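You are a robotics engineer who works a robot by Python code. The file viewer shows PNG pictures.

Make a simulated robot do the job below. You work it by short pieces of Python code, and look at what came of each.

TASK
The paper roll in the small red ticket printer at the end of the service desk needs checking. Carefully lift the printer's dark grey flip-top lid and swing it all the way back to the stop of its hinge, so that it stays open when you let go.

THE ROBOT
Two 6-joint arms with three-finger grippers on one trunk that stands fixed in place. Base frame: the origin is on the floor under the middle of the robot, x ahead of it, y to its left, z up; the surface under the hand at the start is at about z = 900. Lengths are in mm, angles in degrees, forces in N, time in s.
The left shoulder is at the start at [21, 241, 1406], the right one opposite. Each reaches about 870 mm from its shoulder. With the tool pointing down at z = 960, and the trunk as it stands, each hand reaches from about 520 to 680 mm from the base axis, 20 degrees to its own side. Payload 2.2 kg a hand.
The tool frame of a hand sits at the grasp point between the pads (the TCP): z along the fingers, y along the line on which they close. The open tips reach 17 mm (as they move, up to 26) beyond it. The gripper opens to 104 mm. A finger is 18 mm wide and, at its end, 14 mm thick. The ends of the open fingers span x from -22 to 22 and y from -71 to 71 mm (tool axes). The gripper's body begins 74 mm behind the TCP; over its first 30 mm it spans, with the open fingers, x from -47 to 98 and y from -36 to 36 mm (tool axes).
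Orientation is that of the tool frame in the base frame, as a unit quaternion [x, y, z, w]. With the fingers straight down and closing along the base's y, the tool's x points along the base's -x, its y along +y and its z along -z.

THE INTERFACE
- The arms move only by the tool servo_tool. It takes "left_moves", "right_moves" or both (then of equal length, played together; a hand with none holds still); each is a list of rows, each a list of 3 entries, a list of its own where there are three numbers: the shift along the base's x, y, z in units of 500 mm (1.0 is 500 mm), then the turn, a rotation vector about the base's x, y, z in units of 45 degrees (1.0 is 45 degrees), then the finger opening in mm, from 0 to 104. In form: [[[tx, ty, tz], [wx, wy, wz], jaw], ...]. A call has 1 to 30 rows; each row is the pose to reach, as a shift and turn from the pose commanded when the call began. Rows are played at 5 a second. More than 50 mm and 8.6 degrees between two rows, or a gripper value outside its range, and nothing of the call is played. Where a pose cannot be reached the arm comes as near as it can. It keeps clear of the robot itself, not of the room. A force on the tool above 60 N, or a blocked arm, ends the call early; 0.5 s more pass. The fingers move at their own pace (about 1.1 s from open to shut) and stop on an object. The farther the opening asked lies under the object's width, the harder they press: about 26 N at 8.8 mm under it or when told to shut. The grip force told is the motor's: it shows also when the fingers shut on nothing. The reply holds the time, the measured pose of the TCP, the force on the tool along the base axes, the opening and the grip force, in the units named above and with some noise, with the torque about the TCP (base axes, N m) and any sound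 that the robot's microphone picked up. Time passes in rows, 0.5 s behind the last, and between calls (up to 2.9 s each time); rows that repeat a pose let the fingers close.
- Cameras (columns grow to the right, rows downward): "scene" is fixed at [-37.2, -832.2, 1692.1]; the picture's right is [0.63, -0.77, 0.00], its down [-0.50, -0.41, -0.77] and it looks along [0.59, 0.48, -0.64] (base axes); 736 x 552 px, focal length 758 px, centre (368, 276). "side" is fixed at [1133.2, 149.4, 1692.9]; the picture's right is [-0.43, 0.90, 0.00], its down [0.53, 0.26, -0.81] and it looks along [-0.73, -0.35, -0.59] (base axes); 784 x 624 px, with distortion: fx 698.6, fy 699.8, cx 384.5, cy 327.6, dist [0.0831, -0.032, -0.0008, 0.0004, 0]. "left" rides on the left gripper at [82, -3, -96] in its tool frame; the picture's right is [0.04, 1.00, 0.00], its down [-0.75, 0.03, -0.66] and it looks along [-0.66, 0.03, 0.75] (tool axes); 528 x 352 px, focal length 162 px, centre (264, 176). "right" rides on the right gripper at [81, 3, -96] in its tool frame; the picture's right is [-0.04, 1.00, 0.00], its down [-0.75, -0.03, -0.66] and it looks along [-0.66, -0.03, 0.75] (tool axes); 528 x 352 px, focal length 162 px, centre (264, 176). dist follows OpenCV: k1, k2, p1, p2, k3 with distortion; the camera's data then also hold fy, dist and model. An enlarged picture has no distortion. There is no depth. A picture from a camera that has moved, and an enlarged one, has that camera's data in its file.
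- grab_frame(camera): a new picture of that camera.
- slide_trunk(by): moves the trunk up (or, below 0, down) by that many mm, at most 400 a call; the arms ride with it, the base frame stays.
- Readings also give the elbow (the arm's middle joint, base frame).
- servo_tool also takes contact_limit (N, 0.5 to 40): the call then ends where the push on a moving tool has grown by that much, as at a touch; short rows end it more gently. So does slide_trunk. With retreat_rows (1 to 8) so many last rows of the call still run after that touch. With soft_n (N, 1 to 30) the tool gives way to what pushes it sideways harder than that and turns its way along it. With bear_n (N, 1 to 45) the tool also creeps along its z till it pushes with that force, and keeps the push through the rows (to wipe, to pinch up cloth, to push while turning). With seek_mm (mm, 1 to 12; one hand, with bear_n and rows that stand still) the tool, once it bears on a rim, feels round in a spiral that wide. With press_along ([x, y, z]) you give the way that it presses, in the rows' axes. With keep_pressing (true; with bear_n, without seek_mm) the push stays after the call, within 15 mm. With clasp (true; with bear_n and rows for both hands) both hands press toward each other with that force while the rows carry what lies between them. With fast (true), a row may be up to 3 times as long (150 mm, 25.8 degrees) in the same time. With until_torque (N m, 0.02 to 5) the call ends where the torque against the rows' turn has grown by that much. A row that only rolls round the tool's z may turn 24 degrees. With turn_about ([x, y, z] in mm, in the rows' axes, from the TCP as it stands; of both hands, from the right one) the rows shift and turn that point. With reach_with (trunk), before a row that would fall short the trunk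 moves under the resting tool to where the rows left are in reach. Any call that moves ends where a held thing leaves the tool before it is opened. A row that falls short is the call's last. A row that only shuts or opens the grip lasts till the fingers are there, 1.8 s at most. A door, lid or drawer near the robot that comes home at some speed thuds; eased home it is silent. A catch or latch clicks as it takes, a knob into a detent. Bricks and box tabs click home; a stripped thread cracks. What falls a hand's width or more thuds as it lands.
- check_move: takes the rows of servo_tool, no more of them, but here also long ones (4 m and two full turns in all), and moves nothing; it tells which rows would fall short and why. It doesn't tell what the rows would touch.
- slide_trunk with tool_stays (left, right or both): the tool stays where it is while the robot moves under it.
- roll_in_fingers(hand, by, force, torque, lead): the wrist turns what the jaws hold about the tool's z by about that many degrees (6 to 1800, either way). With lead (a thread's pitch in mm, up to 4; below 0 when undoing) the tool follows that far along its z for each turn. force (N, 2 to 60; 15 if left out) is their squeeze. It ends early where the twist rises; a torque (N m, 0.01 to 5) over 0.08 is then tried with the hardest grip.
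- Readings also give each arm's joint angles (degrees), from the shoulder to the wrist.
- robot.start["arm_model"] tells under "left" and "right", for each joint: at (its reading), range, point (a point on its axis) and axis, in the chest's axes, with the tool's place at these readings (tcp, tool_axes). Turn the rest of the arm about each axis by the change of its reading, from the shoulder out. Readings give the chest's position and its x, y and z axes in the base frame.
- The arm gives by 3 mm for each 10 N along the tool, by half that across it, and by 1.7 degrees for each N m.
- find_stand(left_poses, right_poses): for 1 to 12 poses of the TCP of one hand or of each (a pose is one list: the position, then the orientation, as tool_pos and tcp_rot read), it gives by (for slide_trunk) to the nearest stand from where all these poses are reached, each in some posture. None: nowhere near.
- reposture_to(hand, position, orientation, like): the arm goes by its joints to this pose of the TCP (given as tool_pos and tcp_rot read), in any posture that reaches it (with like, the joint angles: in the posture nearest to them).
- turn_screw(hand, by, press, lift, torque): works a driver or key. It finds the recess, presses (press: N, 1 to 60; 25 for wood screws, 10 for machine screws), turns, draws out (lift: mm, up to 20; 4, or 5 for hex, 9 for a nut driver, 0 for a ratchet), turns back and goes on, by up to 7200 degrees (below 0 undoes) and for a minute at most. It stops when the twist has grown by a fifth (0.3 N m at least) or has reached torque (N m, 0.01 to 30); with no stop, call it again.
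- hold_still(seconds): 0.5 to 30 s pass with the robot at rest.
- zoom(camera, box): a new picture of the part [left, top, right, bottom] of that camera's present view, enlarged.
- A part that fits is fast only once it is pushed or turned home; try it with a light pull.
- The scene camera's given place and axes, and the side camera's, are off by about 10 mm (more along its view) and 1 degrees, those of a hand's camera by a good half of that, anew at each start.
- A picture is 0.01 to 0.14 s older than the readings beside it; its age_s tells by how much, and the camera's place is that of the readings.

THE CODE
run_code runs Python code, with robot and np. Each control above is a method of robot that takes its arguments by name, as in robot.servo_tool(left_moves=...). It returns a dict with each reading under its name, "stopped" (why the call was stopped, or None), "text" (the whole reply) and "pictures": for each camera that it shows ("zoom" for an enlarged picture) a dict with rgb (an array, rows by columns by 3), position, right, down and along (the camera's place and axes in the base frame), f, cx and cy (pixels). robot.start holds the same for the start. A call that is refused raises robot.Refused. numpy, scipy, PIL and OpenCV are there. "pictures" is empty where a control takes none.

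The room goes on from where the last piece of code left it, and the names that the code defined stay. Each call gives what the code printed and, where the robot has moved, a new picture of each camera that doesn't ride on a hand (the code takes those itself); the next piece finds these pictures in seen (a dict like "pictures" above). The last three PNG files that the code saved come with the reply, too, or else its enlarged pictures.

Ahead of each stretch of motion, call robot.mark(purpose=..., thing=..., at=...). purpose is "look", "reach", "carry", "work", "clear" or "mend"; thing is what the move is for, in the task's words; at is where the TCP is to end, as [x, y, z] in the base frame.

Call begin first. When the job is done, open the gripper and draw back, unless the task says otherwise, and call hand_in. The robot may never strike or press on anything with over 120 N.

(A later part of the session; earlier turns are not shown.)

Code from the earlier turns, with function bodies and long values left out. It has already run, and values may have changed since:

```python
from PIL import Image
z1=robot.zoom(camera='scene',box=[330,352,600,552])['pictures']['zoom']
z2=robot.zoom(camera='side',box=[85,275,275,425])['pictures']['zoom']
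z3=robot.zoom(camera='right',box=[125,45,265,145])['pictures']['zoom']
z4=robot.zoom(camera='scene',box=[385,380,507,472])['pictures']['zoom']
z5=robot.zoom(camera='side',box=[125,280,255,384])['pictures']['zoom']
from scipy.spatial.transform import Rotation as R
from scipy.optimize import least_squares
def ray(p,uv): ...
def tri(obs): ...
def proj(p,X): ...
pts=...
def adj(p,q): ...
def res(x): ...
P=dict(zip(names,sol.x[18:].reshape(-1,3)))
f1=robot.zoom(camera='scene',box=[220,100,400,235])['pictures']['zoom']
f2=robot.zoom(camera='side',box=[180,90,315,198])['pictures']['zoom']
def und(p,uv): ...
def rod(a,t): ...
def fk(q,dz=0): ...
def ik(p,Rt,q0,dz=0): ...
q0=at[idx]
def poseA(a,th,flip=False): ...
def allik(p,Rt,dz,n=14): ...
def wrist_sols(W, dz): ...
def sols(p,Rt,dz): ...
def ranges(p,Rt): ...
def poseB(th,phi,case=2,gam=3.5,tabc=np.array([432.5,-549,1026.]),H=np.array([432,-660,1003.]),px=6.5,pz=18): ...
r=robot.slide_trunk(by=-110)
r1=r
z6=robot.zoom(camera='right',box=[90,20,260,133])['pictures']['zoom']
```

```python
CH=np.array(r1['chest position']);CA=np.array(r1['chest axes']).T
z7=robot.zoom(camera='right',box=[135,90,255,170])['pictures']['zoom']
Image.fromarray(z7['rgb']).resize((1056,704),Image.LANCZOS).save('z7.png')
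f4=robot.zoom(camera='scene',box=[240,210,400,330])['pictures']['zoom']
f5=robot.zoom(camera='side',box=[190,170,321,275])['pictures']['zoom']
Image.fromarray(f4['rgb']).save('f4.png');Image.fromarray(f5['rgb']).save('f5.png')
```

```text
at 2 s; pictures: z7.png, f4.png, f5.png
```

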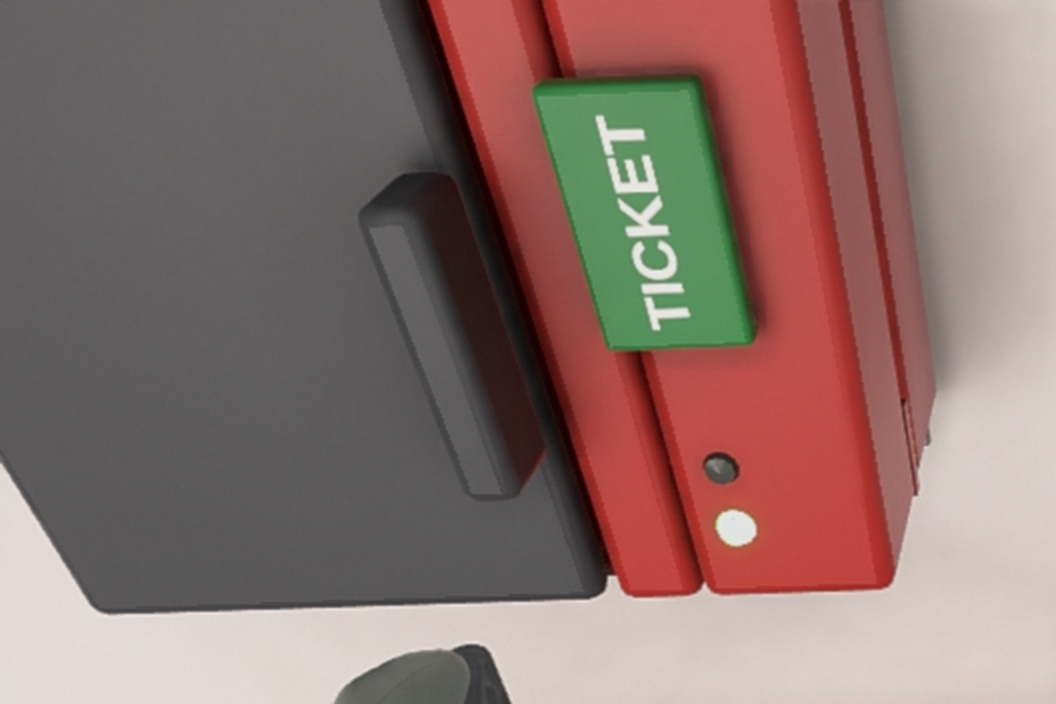

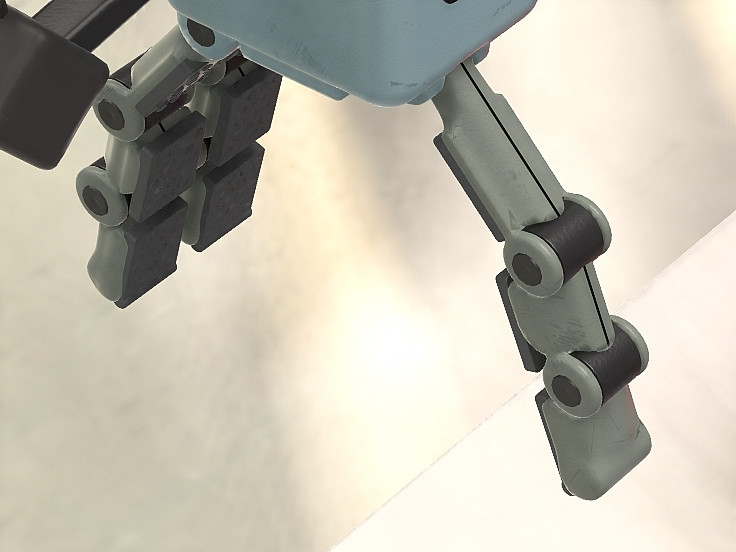

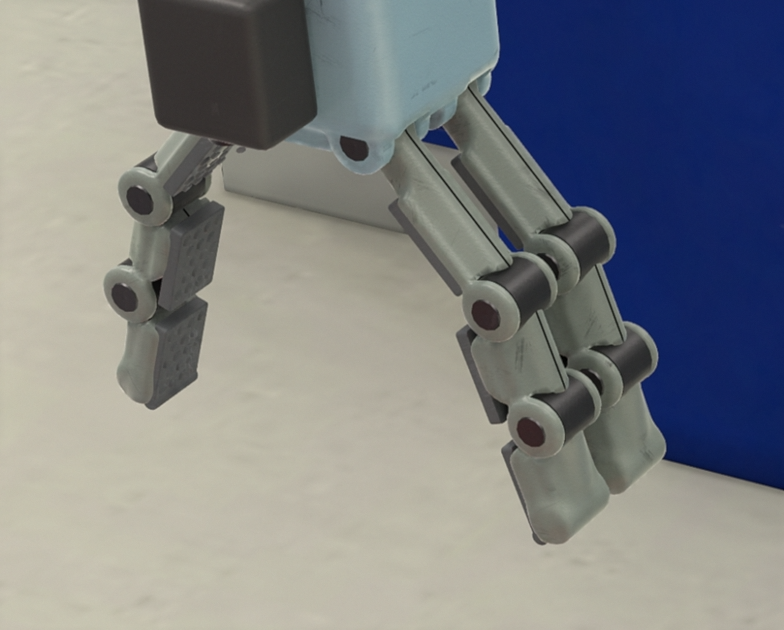

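```python
def Tof(r): return np.array(r['right_tool_pos']),R.from_quat(r['right_tcp_rot']).as_matrix()
T0=Tof(robot.start);T1=Tof(r1)
def adjh(p,q):
    B=np.array([p['right'],p['down'],p['along']]).T
    return adj(p,np.r_[B@q[:3],B@q[3:]])
def cam(kind,p,x): return adj(p,x[:6]) if kind=='s' else adj(p,x[6:12]) if kind=='d' else adjh(p,x[12:18])
OBS=[]  # kind,pic,name,uv,sigma
for k,v in pts.items():
    if k[0] in 'lk' and k[:2] not in('lf','lb') or k.startswith('plate') or k.startswith('screw'):
        for kind,p,uv,s in zip('sdh',[z1,z2,z3],v,[1.5,2,1.]):
            if uv: OBS.append((kind,p,k,uv,s*(1 if k[:3]=='led' else 1.6)))
for k,uv in {'ledW':(736,527),'ledD':(720,467),'k--':(537,90),'k-+':(696,82),'k++':(751,342),'k+-':(610,348),'ta':(371,227),'tb':(402,225),'tc':(502,493),'td':(474,494)}.items():
    OBS.append(('h',z7,k,(uv[0]/2,uv[1]/2),1.5))
OBS+=[('h',z6,'screw-+',(829/2,280/2),1.2),('h',z6,'plate-+',(863/2,253/2),1.2)]
for k,uv in {'ta':(276,357),'tb':(252,343),'tc':(413,157),'td':(438,170),'ledW':(312,66),'ledD':(269,111)}.items(): OBS.append(('s',z4,k,uv,3))
for k,uv in {'ta':(396,160),'tb':(415,166),'tc':(283,271),'td':(266,265),'ledW':(359,418),'ledD':(396,386)}.items(): OBS.append(('d',z5,k,uv,4))
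TOB=[('s',f4,T1,(22,52,17),(125,308),5),('s',f1,T0,(22,52,17),(141,374),5),('s',f4,T1,(-4,52,17),(201,252),5),('s',f1,T0,(-4,52,17),(216,326),5),
('d',f5,T1,(-9,-52,17),(154,409),5),('d',f5,T1,(9,-52,17),(198,377),5),('d',f2,T0,(-9,-52,17),(144,464),5),('d',f2,T0,(9,-52,17),(190,434),5)]
def BA():
    global XC,P
    nm=sorted({o[2] for o in OBS})
    X0=np.array([tri([(o[1],o[3]) for o in OBS if o[2]==k])[0] for k in nm])
    def res(x):
        X=dict(zip(nm,x[18:].reshape(-1,3)));r=[]
        for kind,p,k,uv,s in OBS: r+=list((proj(cam(kind,p,x),X[k])-uv)/s)
        for kind,p,T,t,uv,s in TOB: r+=list((proj(cam(kind,p,x),T[0]+T[1]@np.array(t))-uv)/s)
        for i,s in enumerate([1,1,.55]): r+=list(x[6*i:6*i+3]/(8*s))+list(x[6*i+3:6*i+6]/(.7*s))
        return np.array(r)
    so=least_squares(res,np.r_[np.zeros(18),X0.ravel()]);XC=so.x[:18];P=dict(zip(nm,so.x[18:].reshape(-1,3)))
    sd=np.sqrt(np.diag(np.linalg.inv(so.jac.T@so.jac)))[18:].reshape(-1,3)
    print(XC.reshape(3,6),so.cost,len(so.fun))
    for k,s in zip(nm,sd): print(k,P[k],s)
BA()
top=np.mean([P[k] for k in('ta','tb','tc','td')],0);print('top',top)
def mkrows(poses,jaws,base):
    return [[list(map(float,(p-base[0])/500)),list(map(float,np.degrees(R.from_matrix(Rt@base[1].T).as_rotvec())/45)),float(j)] for (p,Rt),j in zip(poses,jaws)]
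pg,Rg=poseB(0,-30,2,tabc=top-[0,0,5]);ph=pg+[0,12,32]
rv=R.from_matrix(Rg@T1[1].T).as_rotvec();print(np.degrees(np.linalg.norm(rv)),ph)
def prof(n,ra=3):
    v=np.minimum(np.minimum(np.arange(1,n+1),np.arange(n,0,-1))/ra,1);return np.cumsum(v)/v.sum()
us=prof(15)
poses=[(T1[0]+(ph-T1[0])*np.array([u,u,u**1.6]),R.from_rotvec(u*rv).as_matrix()@T1[1]) for u in us]
rows=mkrows(poses,104-26*us,T1)
print(robot.check_move(right_moves=rows)['text'])
```

```text
[[ 8.8   2.1  -5.51  1.16  1.7  -1.33]
 [-0.2  13.6  -4.9  -0.63 -0.84 -0.57]
 [-3.18 -8.81  7.17  0.66 -0.18  0.34]] 32.7832179546274 128
k++ [ 431.75 -495.38 1001.54] [1.57 1.51 1.78]
k+- [ 431.63 -523.78 1001.92] [1.59 1.57 1.8 ]
k-+ [ 383.52 -494.75 1001.06] [1.58 1.5  1.79]
k-- [ 383.22 -523.08 1001.38] [1.59 1.55 1.8 ]
ledD [ 462.37 -509.98  996.07] [1.52 1.52 1.64]
ledW [ 477.35 -510.22  995.75] [1.53 1.55 1.67]
plate-+ [ 343.93 -480.2   897.09] [1.71 1.66 2.44]
screw-+ [ 349.21 -491.55  901.82] [1.75 1.65 2.79]
ta [ 400.3  -553.33 1017.54] [1.58 1.57 1.63]
tb [ 400.35 -547.85 1017.2 ] [1.57 1.55 1.62]
tc [ 454.22 -548.03 1017.26] [1.56 1.6  1.67]
td [ 454.11 -553.63 1017.54] [1.57 1.61 1.68]
top [ 427.24 -550.71 1017.38]
94.7643091497742 [ 428.39 -535.34 1063.19]
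every row is in reach
at 2 s; pictures: scene, side
```

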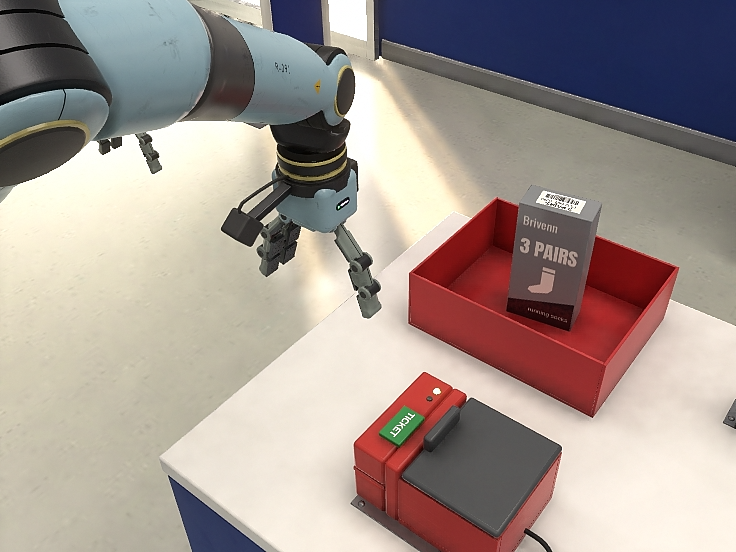

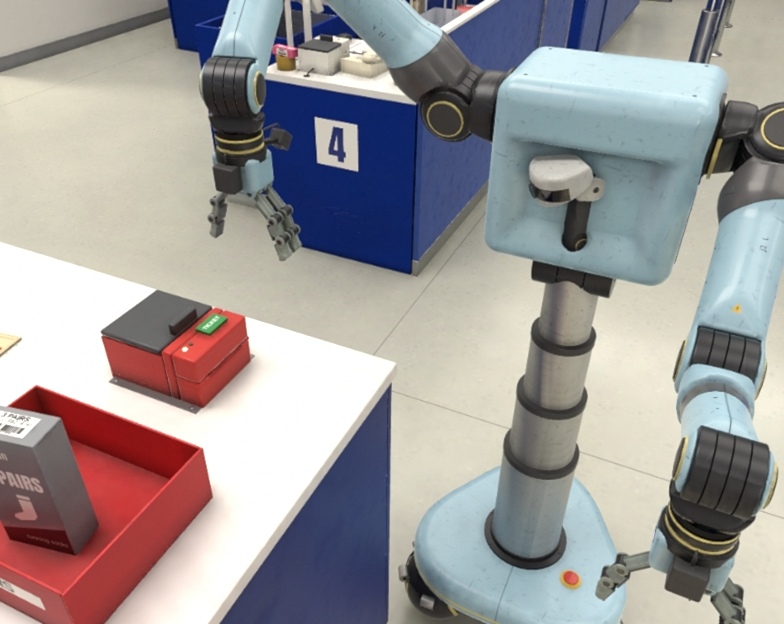

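```python
robot.mark(purpose='reach',thing="printer's dark grey flip-top lid",at=[float(v) for v in ph])
r2=robot.servo_tool(right_moves=rows);print(r2['text'])
CMD=(ph.copy(),Rg.copy());T2=Tof(r2)
print(T2[0]-ph,np.degrees(R.from_matrix(T2[1]@Rg.T).as_rotvec()))
def zat(c,X,w):
    p=robot.grab_frame(camera=c)['pictures'][c];u,v=proj(cam({'scene':'s','side':'d','right':'h'}[c],p,XC),X)
    Hh,Ww=p['rgb'].shape[:2];h=w*Hh/Ww
    l=int(np.clip(u-w/2,0,Ww-w));t=int(np.clip(v-h/2,0,Hh-h))
    return robot.zoom(camera=c,box=[l,t,l+int(w),t+int(h)])['pictures']['zoom']
def sv(p,n,s=1):
    im=Image.fromarray(p['rgb']);im.resize((im.width*s,im.height*s),Image.LANCZOS).save(n+'.png')
a1=zat('scene',top+[0,0,15],150);a2=zat('side',top+[0,0,15],131);a3=zat('right',top+[0,0,10],170)
sv(a1,'a1');sv(a2,'a2');sv(a3,'a3',2)
```

```text
t: 5.5
left_tool_pos: [614.4, 241.5, 1001.8]
left_tcp_rot: [0.0, 1.0, 0.001, 0.0]
left_force: [0.7, 0.7, -0.2]
left_torque: [-0.03, 0.0, 0.02]
left_opening: 104.1
left_finger_force: 0.1
left_joint angles: [52.9, 0.0, 0.0, 63.4, 0.0, -115.1, 0.0]
left_elbow: [312.0, 240.2, 1107.5]
right_tool_pos: [427.3, -534.8, 1063.2]
right_tcp_rot: [0.688, -0.678, 0.162, 0.202]
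right_force: [-0.6, 0.3, 0.1]
right_torque: [-0.03, -0.05, 0.01]
right_opening: 79.0
right_finger_force: 0.1
right_joint angles: [-39.3, 140.9, 0.0, 103.7, 96.2, -55.9, -53.1]
right_elbow: [220.5, -458.6, 1482.2]
right joints allow a turn about the tool's z of: [220.0, -120.0]
trunk travel left (down, up): [-488.0, 253.0]
chest position: [6.1, 0.4, 1296.2]
chest axes: [[0.9997, 0.0, -0.0228], [0.0, 1.0, 0.0001], [0.0228, -0.0001, 0.9997]]
[-1.09  0.54  0.01] [ 0.16 -0.16 -0.06]
at 5 s; pictures: scene, side, a1.png, a2.png, a3.png
```

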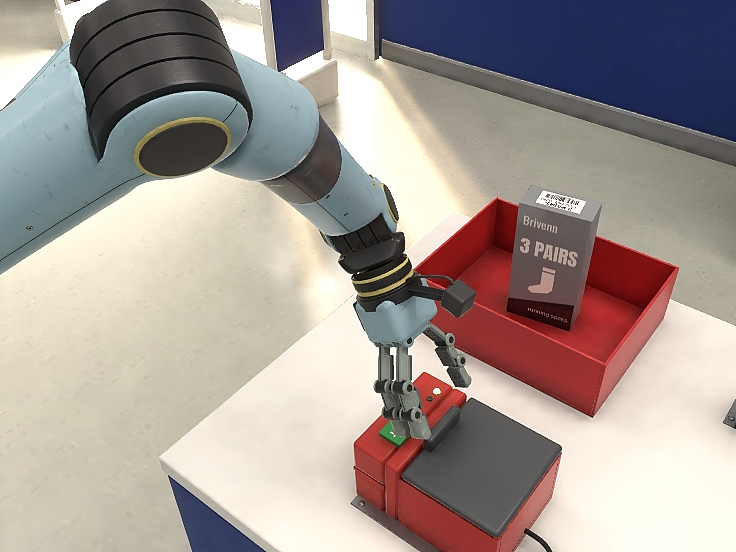

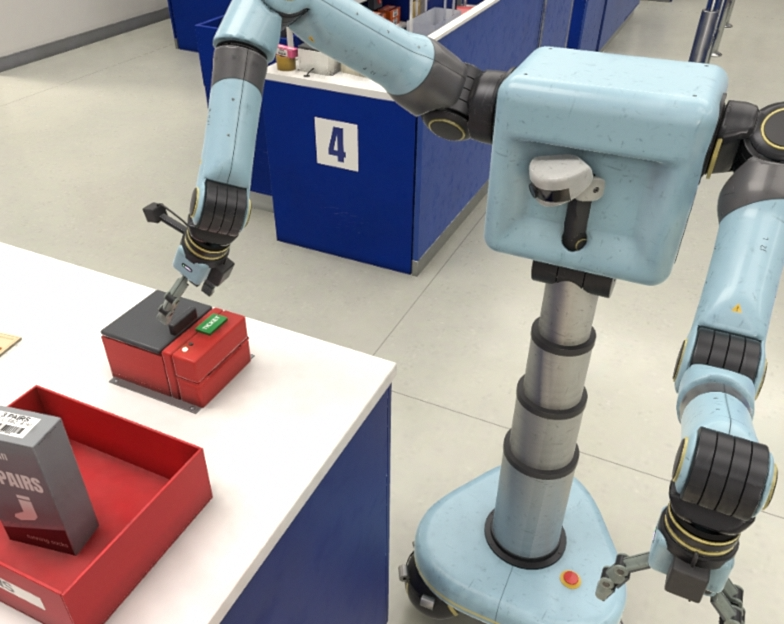

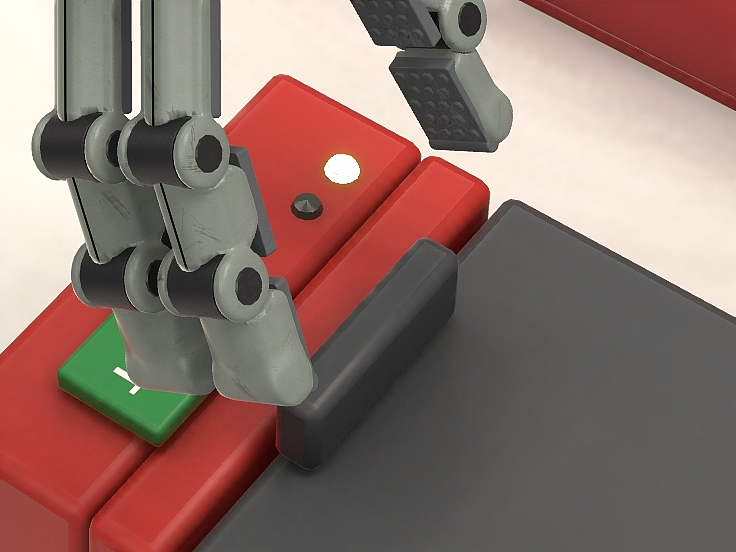

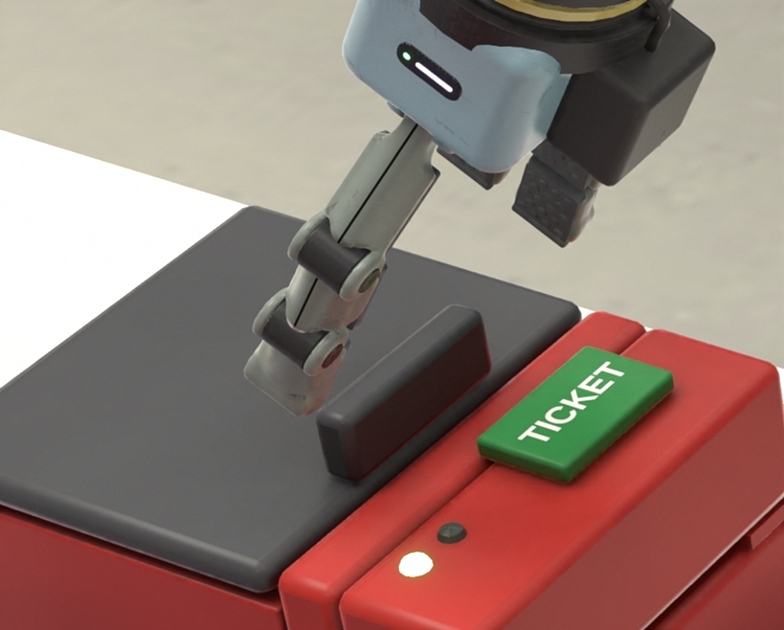

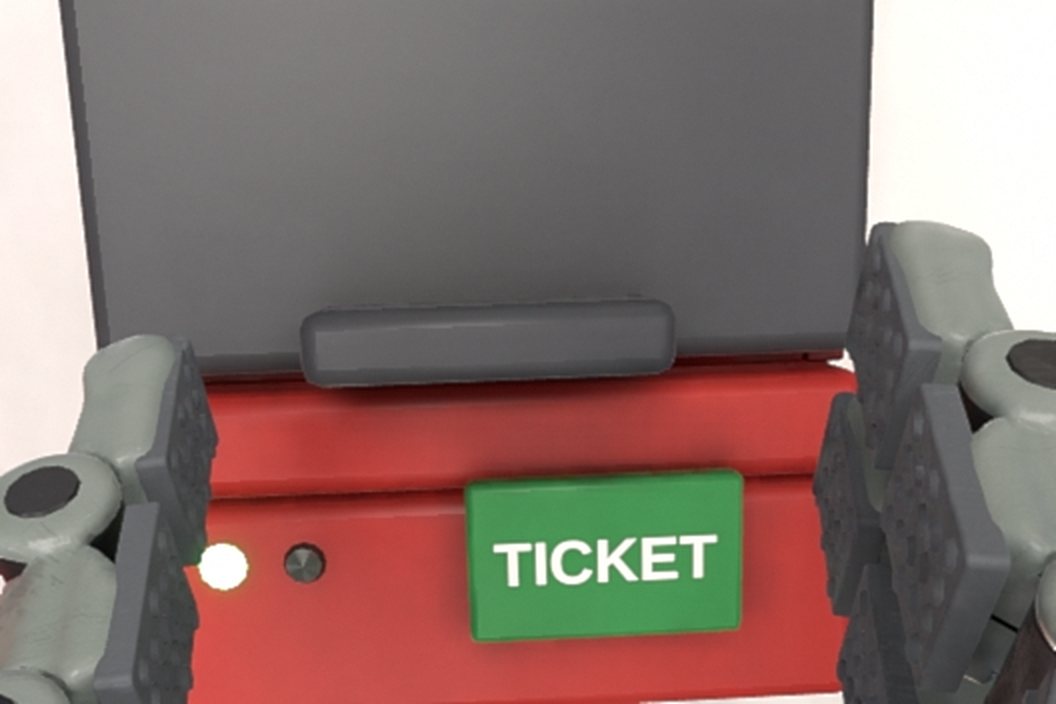

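```python
for k,uv in {'ledW':(223,566),'ledD':(304,562),'k--':(740,473),'k-+':(738,627),'k++':(474,639),'k+-':(470,484),'ta':(657,320),'tb':(657,357),'tc':(320,369),'td':(319,332)}.items():
    OBS.append(('h',a3,k,(uv[0]/2,uv[1]/2),1.5))
BA()
top=np.mean([P[k] for k in('ta','tb','tc','td')],0);print('top',top)
A1,A2,A3=cam('s',a1,XC),cam('d',a2,XC),cam('h',a3,XC)
def tl(o):
    X,e=tri(o);return T2[1].T@(X-T2[0]),e
hf=lambda u,v:(u/2,v/2)
print('single tip+',*tl([(A1,(487,150)),(A3,hf(189,343))]))
print('single tip-',*tl([(A1,(431,147)),(A3,hf(217,440))]))
print('single base+',*tl([(A1,(453,68)),(A3,hf(163,462))]))
print('single base-',*tl([(A1,(390,65)),(A3,hf(200,563))]))
print('dbl -22',*tl([(A2,(563,247)),(A3,hf(814,487))]))
print('dbl -4',*tl([(A2,(513,207)),(A3,hf(835,396))]))
print('dbl +22',*tl([(A1,(319,378)),(A3,hf(872,228))]))
from PIL import ImageDraw
import itertools
def box(dr,c,lo,hi,col,s=1,f=lambda x:x):
    V=list(itertools.product(*zip(lo,hi)))
    for a,b in itertools.combinations(V,2):
        if sum(x!=y for x,y in zip(a,b))==1: dr.line([tuple(s*proj(c,f(np.array(a)))),tuple(s*proj(c,f(np.array(b))))],fill=col)
for n,k,p in[('o1','s',z1),('o2','d',z2),('o3','h',z6)]:
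    im=Image.fromarray(p['rgb']);im=im.resize((im.width*2,im.height*2),Image.LANCZOS);dr=ImageDraw.Draw(im);c=cam(k,p,XC)
    box(dr,c,top+[-30,-6,-22],top+[30,6,0],'yellow',2)
    box(dr,c,top+[-70,-114,-30],top+[70,8,-22],'cyan',2)
    im.save(n+'.png')
```

```text
[[10.82  3.12 -9.65  1.05  1.3  -0.98]
 [ 1.29 19.2   1.96 -0.59 -1.13 -0.44]
 [-0.54 -6.44  8.6   0.56 -0.18  0.12]] 40.1810882589933 148
k++ [ 435.78 -493.5  1001.54] [0.59 0.59 1.53]
k+- [ 435.57 -522.28 1001.79] [0.6  0.63 1.59]
k-+ [ 387.19 -493.05 1001.13] [0.66 0.65 1.5 ]
k-- [ 387.02 -521.78 1001.11] [0.68 0.69 1.53]
ledD [ 466.42 -508.04  996.36] [0.56 0.58 1.48]
ledW [ 481.39 -508.15  996.18] [0.58 0.59 1.49]
plate-+ [ 347.88 -478.86  896.63] [0.86 0.96 2.25]
screw-+ [ 353.18 -490.26  901.72] [0.92 0.98 2.63]
ta [ 404.35 -551.57 1017.64] [0.67 0.7  1.46]
tb [ 404.36 -545.92 1017.36] [0.66 0.69 1.45]
tc [ 458.09 -546.   1017.75] [0.61 0.66 1.51]
td [ 457.89 -551.7  1018.07] [0.62 0.68 1.51]
top [ 431.17 -548.79 1017.71]
single tip+ [  5.7  -45.52  25.58] [0.0, 0.0]
single tip- [-11.31 -45.81  25.86] [0.1, 0.1]
single base+ [  6.6  -43.25   1.88] [1.1, 1.1]
single base- [-10.06 -42.33   0.99] [0.5, 0.5]
dbl -22 [-24.51  42.02  25.57] [0.3, 0.3]
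dbl -4 [-6.82 42.17 24.84] [0.5, 0.5]
dbl +22 [20.92 40.77 22.91] [0.5, 0.5]
at 5 s; pictures: o1.png, o2.png, o3.png
```

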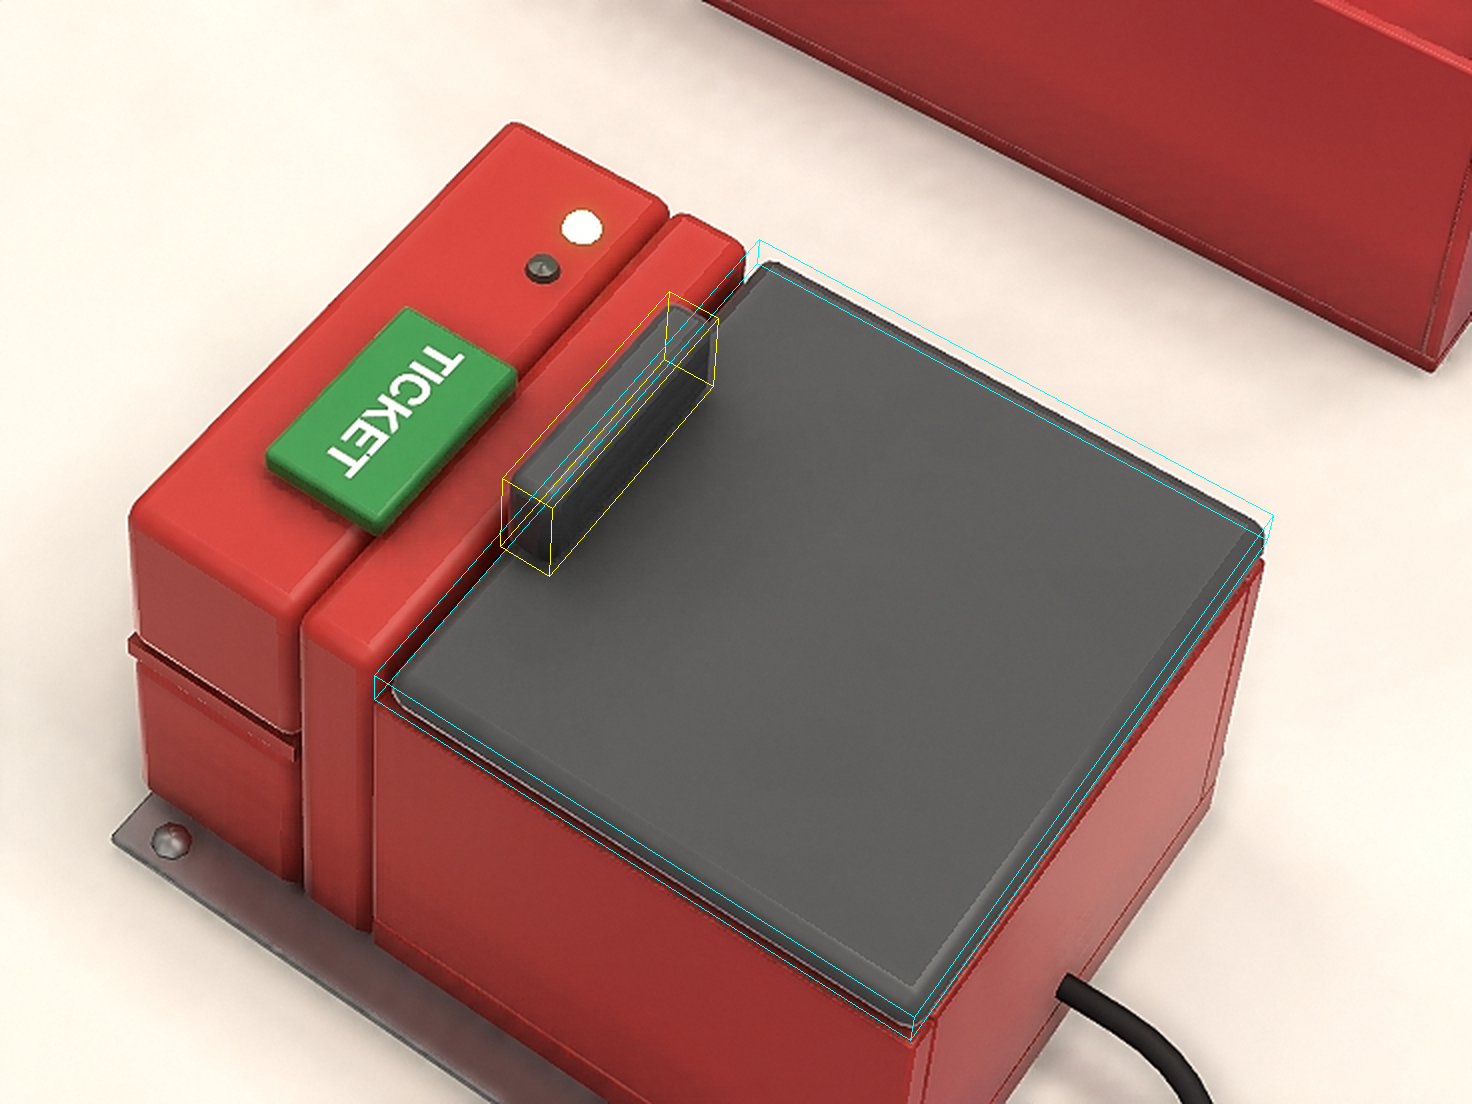

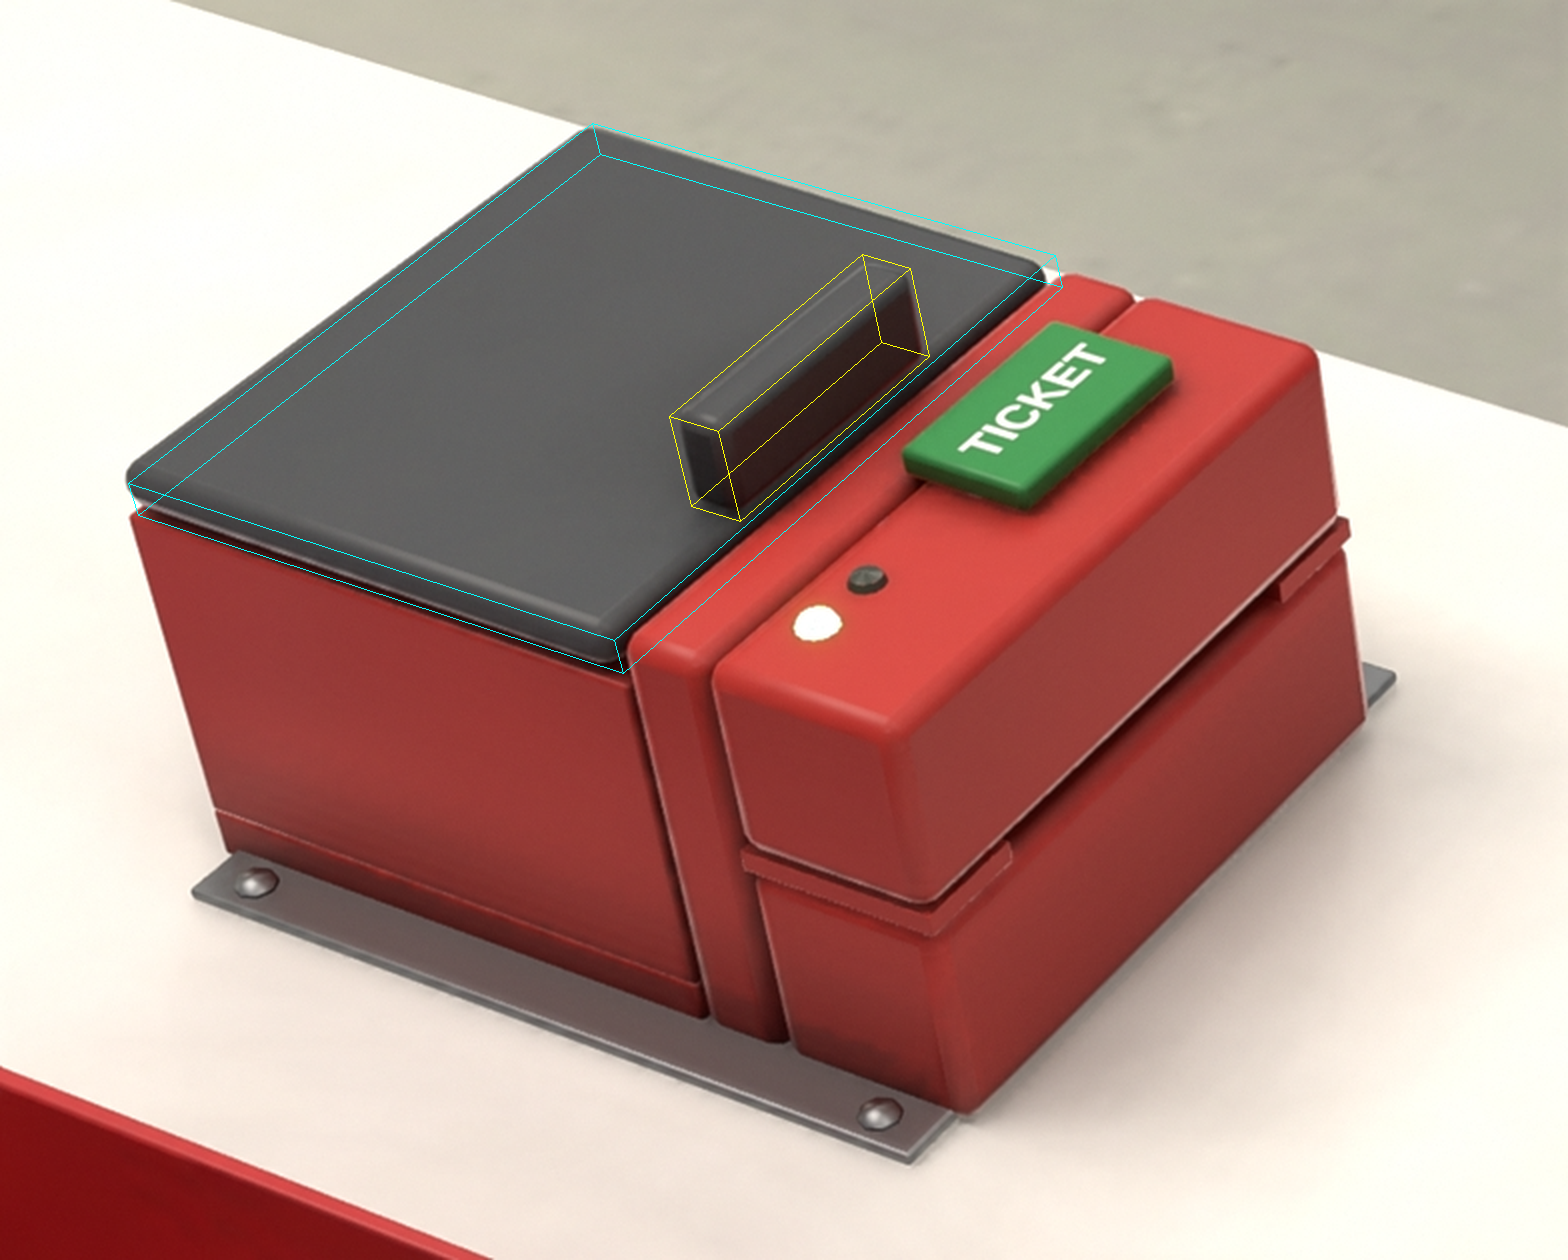

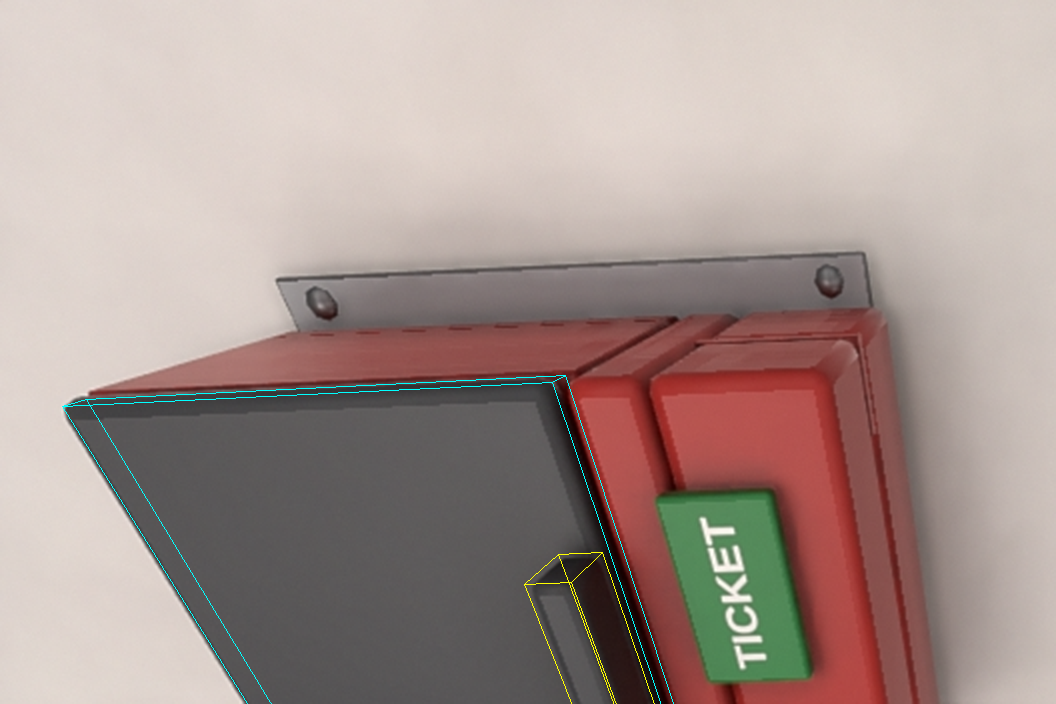

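```python
TOB=[(k,p,T,(t[0],np.sign(t[1])*57,t[2]),uv,6) for k,p,T,t,uv,s in TOB[:8]]
for yy,zz in[(43.5,24.5)]:
    TOB=TOB[:8]+[('s',a1,T2,(8.6,-yy,zz),(487,150),5),('s',a1,T2,(-8.6,-yy,zz),(431,147),5),('h',a3,T2,(8.6,-yy,zz),hf(189,343),3),('h',a3,T2,(-8.6,-yy,zz),hf(217,440),3),
     ('d',a2,T2,(-21.8,yy,zz),(563,247),5),('d',a2,T2,(-4.2,yy,zz),(513,207),5),('h',a3,T2,(-21.8,yy,zz),hf(814,487),3),('h',a3,T2,(-4.2,yy,zz),hf(835,396),3)]
    BA()
top=np.mean([P[k] for k in('ta','tb','tc','td')],0);print('top',top)
A1,A2,A3=cam('s',a1,XC),cam('d',a2,XC),cam('h',a3,XC)
print('single tip+',*tl([(A1,(487,150)),(A3,hf(189,343))]))
print('single tip-',*tl([(A1,(431,147)),(A3,hf(217,440))]))
print('single base+',*tl([(A1,(453,68)),(A3,hf(163,462))]))
print('single base-',*tl([(A1,(390,65)),(A3,hf(200,563))]))
print('dbl -22',*tl([(A2,(563,247)),(A3,hf(814,487))]))
print('dbl -4',*tl([(A2,(513,207)),(A3,hf(835,396))]))
def onx(c,uv,T,x):
    o,d=ray(c,uv);o=T[1].T@(o-T[0]);d=T[1].T@d;return o+d*(x-o[0])/d[0]
F5=cam('d',f5,XC)
print('104 single',[onx(F5,uv,T1,x) for uv,x in[((154,409),-9),((168,326),-9),((123,296),-11),((139,200),-11)]])
print('104 dbl',[onx(F5,uv,T1,x) for uv,x in[((531,432),-24),((486,315),-24),((354,147),-27)]])
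print('79 single',[onx(A3,hf(*uv),T2,x) for uv,x in[((189,343),9),((163,462),9),((42,491),11)]])
print('79 dbl',[onx(A3,hf(*uv),T2,x) for uv,x in[((872,228),22),((908,338),22)]],[onx(A1,uv,T2,24) for uv in[(248,285),(208,153)]])
Z1,Z2=cam('s',z1,XC),cam('d',z2,XC)
print('body back top +x',tri([(Z1,hf(1265,560)),(Z2,hf(130,516))]))
print('lid flat corners',tri([(Z1,hf(912,985)),(Z2,hf(597,132))]),tri([(Z1,hf(1238,528)),(Z2,hf(152,464))]),tri([(Z1,hf(773,272)),(Z2,hf(598,613))]))
```

```text
[[ 1.17 -0.47 -2.24  0.97  1.05 -0.95]
 [ 4.44 12.04  0.78 -0.02 -0.54 -0.29]
 [ 1.31 -7.61  5.57  0.42 -0.41 -0.15]] 28.453911468193528 164
k++ [ 434.54 -493.86 1002.18] [0.47 0.46 1.02]
k+- [ 434.48 -522.93 1002.16] [0.46 0.44 1.05]
k-+ [ 385.52 -493.52 1001.69] [0.48 0.49 0.96]
k-- [ 385.45 -522.55 1001.44] [0.47 0.49 0.98]
ledD [ 465.55 -508.54  996.99] [0.44 0.4  0.9 ]
ledW [ 480.68 -508.61  996.83] [0.46 0.41 0.92]
plate-+ [ 345.93 -479.7   897.33] [0.71 0.79 1.64]
screw-+ [ 351.52 -491.24  901.21] [0.76 0.8  2.19]
ta [ 403.   -552.6  1017.91] [0.45 0.44 0.87]
tb [ 402.99 -546.88 1017.65] [0.45 0.44 0.87]
tc [ 457.44 -546.82 1018.05] [0.47 0.41 0.95]
td [ 457.26 -552.59 1018.34] [0.47 0.42 0.95]
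top [ 430.17 -549.72 1017.99]
single tip+ [  7.02 -44.81  25.21] [0.1, 0.1]
single tip- [-10.27 -45.14  25.54] [0.1, 0.1]
single base+ [  7.98 -42.34   1.17] [1.0, 1.0]
single base- [ -8.98 -41.46   0.33] [0.5, 0.5]
dbl -22 [-22.9   43.39  25.55] [0.2, 0.2]
dbl -4 [-5.2  43.58 25.15] [0.1, 0.1]
104 single [array([ -9.  , -58.87,  18.57]), array([ -9.  , -50.03,  -6.98]), array([-11.  , -60.94, -13.83]), array([-11.  , -50.91, -42.14])]
104 dbl [array([-24.  ,  66.01, -12.68]), array([-24.  ,  56.93, -41.49]), array([-27.  ,  27.77, -79.38])]
79 single [array([  9.  , -43.71,  22.45]), array([  9.  , -40.81,  -1.34]), array([ 11.  , -51.76,  -7.85])]
79 dbl [array([22.  , 43.08, 23.23]), array([22.  , 40.52, -0.04])] [array([24.  , 51.29, -7.05]), array([ 24.  ,  46.93, -36.77])]
body back top +x (array([ 499.48, -666.3 ,  984.47]), [0.3, 0.3])
lid flat corners (array([ 363.8 , -660.94,  996.21]), [0.9, 0.9]) (array([ 494.82, -661.07,  995.91]), [0.5, 0.5]) (array([ 495.15, -549.11,  996.09]), [0.3, 0.3])
at 5 s; pictures: none, as the robot has not moved
```

```python
TC=np.array([430.0,-550.0,1012.6]);H=np.array([430,-663,989.])
def PB(th,phi,tabc=None,Hh=None): return poseB(th,phi,2,gam=2.5,tabc=TC if tabc is None else tabc,H=H if Hh is None else Hh,px=6.5,pz=19)
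BIAS=np.array([-0.8,0.4,0.0])   # measured minus commanded
def go(poses,jaws,**kw):
    global CMD
    poses=[(p-BIAS,Rt) for p,Rt in poses]
    r=robot.servo_tool(right_moves=mkrows(poses,jaws,CMD),**kw)
    if r['stopped'] is None: CMD=poses[-1]
    else: T=Tof(r);CMD=(T[0]-BIAS,T[1])
    T=Tof(r)
    print('\n'.join(l for l in r['text'].split('\n') if not l.startswith(('left','chest','trunk'))))
    print('stopped',r['stopped'],'err',T[0]-poses[-1][0]-BIAS,np.degrees(R.from_matrix(T[1]@poses[-1][1].T).as_rotvec()))
    return r
pg,Rg=PB(0,-30);print(pg)
robot.mark(purpose='reach',thing="printer's dark grey flip-top lid",at=[float(v) for v in pg])
ps,Rs=CMD[0]+BIAS,CMD[1];rv=R.from_matrix(Rg@Rs.T).as_rotvec();us=prof(7,2)
r3=go([(ps+u*(pg-ps),R.from_rotvec(u*rv).as_matrix()@Rs) for u in us],[78,78,78,71,71,71,71],contact_limit=6)
if r3['stopped'] is None:
    r4=go([(pg,Rg)],[55])
b1=zat('scene',top+[0,0,5],123);b2=zat('side',top+[0,0,5],131);b3=zat('right',top,150)
sv(b1,'b1');sv(b2,'b2');sv(b3,'b3',2)
```

```text
[ 430.86 -546.13 1032.29]
t: 7.8
right_tool_pos: [431.0, -546.5, 1031.0]
right_tcp_rot: [0.687, -0.678, 0.166, 0.2]
right_force: [0.1, 0.2, 0.3]
right_torque: [0.01, 0.02, -0.04]
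right_opening: 70.7
right_finger_force: 0.0
right_joint angles: [-44.4, 140.2, 0.0, 101.2, 93.6, -52.5, -51.2]
right_elbow: [236.2, -461.6, 1460.4]
right joints allow a turn about the tool's z of: [220.0, -120.0]
stopped None err [ 0.14 -0.37 -1.29] [-0.02  0.35 -0.01]
t: 8.6
right_tool_pos: [429.9, -546.0, 1032.8]
right_tcp_rot: [0.687, -0.68, 0.166, 0.196]
right_force: [0.3, 0.4, -1.4]
right_mean force: [0.0, 0.27, -0.23]
right_torque: [0.01, -0.12, 0.04]
right_opening: 58.9
right_finger_force: 10.4
right_joint angles: [-43.9, 139.8, 0.0, 101.6, 93.2, -52.3, -51.0]
right_elbow: [234.5, -462.4, 1460.6]
right joints allow a turn about the tool's z of: [220.0, -120.0]
stopped None err [-0.96  0.13  0.51] [ 0.33 -0.01 -0.09]
at 9 s; pictures: scene, side, b1.png, b2.png, b3.png
```

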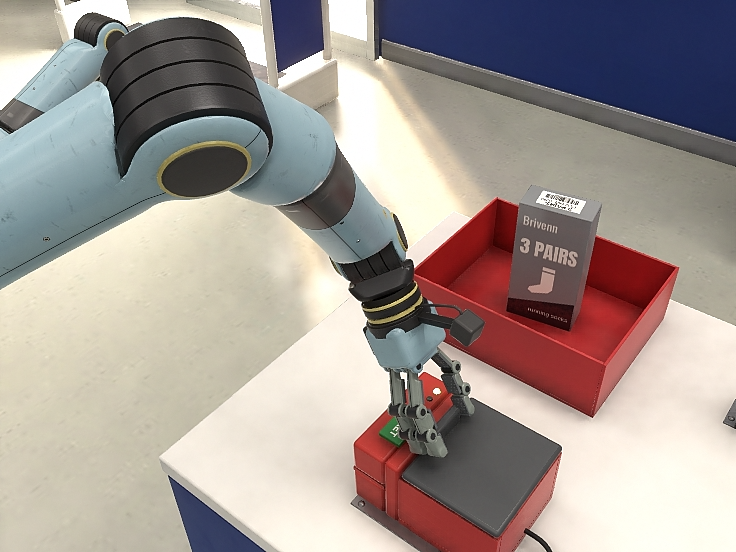

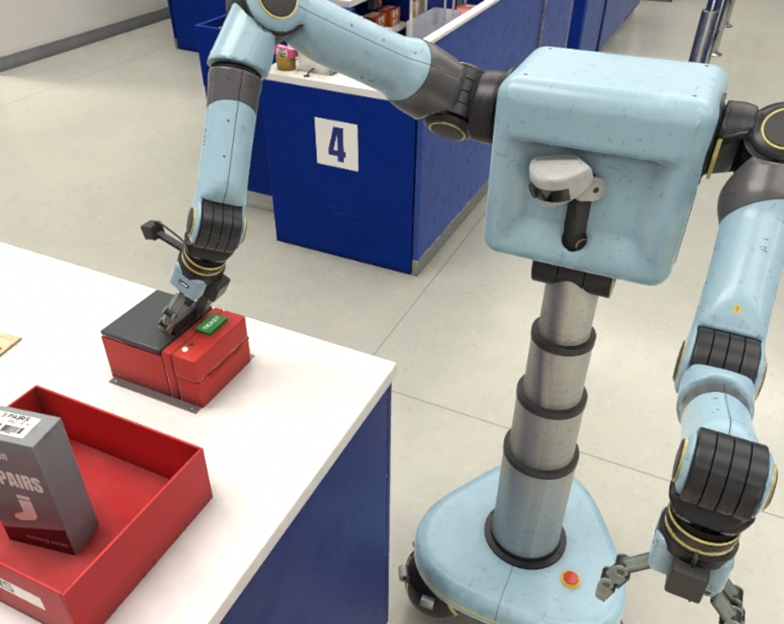

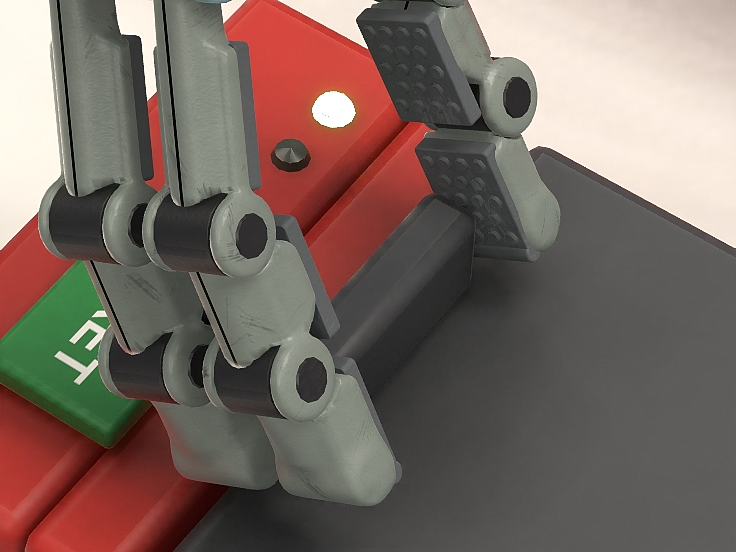

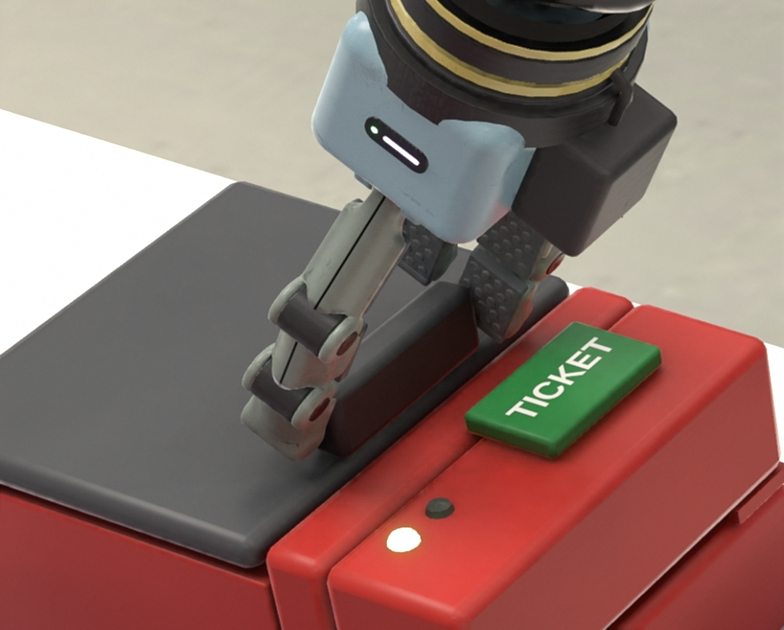

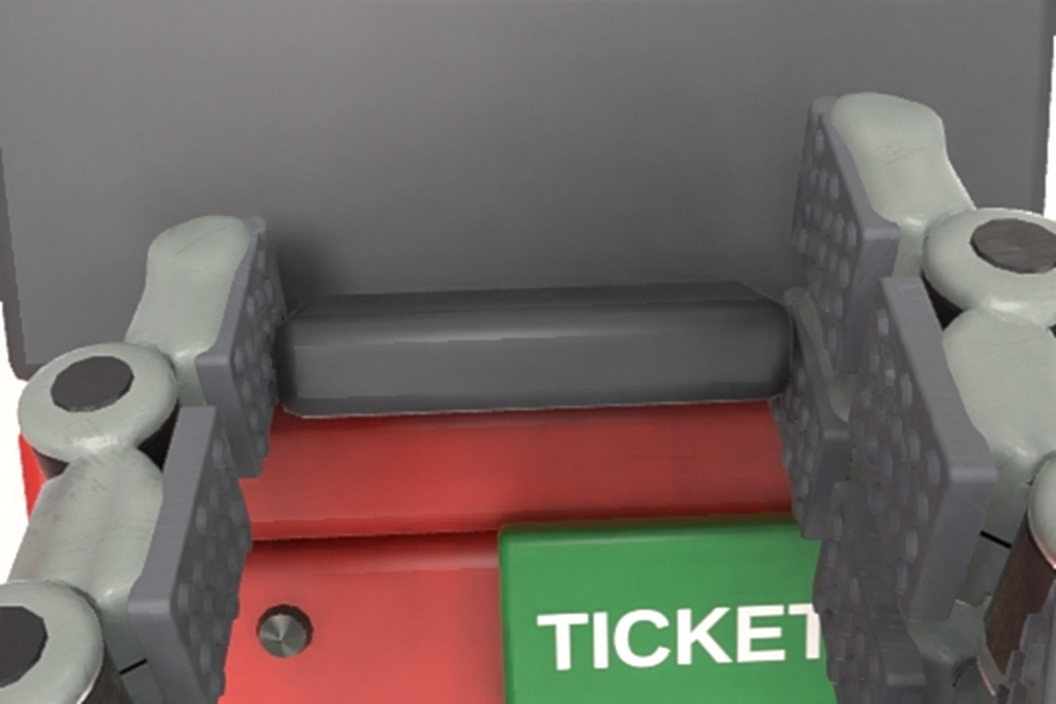

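```python
ths=40*prof(12,3)
poses=[PB(t,-30+t) for t in ths]
print(robot.check_move(right_moves=mkrows(poses,[55]*len(poses),CMD))['text'])
robot.mark(purpose='work',thing="printer's dark grey flip-top lid",at=[float(v) for v in poses[-1][0]])
r5=go(poses,[55]*len(poses),contact_limit=12)
c1=zat('scene',[430,-600,1030],200);c2=zat('side',[430,-600,1030],150);c3=zat('right',Tof(r5)[0]+Tof(r5)[1]@[-5,0,14],150)
sv(c1,'c1');sv(c2,'c2');sv(c3,'c3',2)
```

```text
every row is in reach
t: 12.8
right_tool_pos: [431.4, -601.1, 1098.7]
right_tcp_rot: [0.714, -0.694, -0.075, -0.051]
right_force: [-0.5, 4.0, 3.5]
right_torque: [0.08, 0.1, 0.01]
right_opening: 58.9
right_finger_force: 10.5
right_joint angles: [-36.3, 123.2, 0.0, 71.1, 142.1, -69.5, -113.0]
right_elbow: [163.7, -527.1, 1427.8]
right joints allow a turn about the tool's z of: [280.0, -60.0]
stopped None err [0.54 0.2  1.42] [ 0.23 -0.12  0.17]
at 13 s; pictures: scene, side, c1.png, c2.png, c3.png
```

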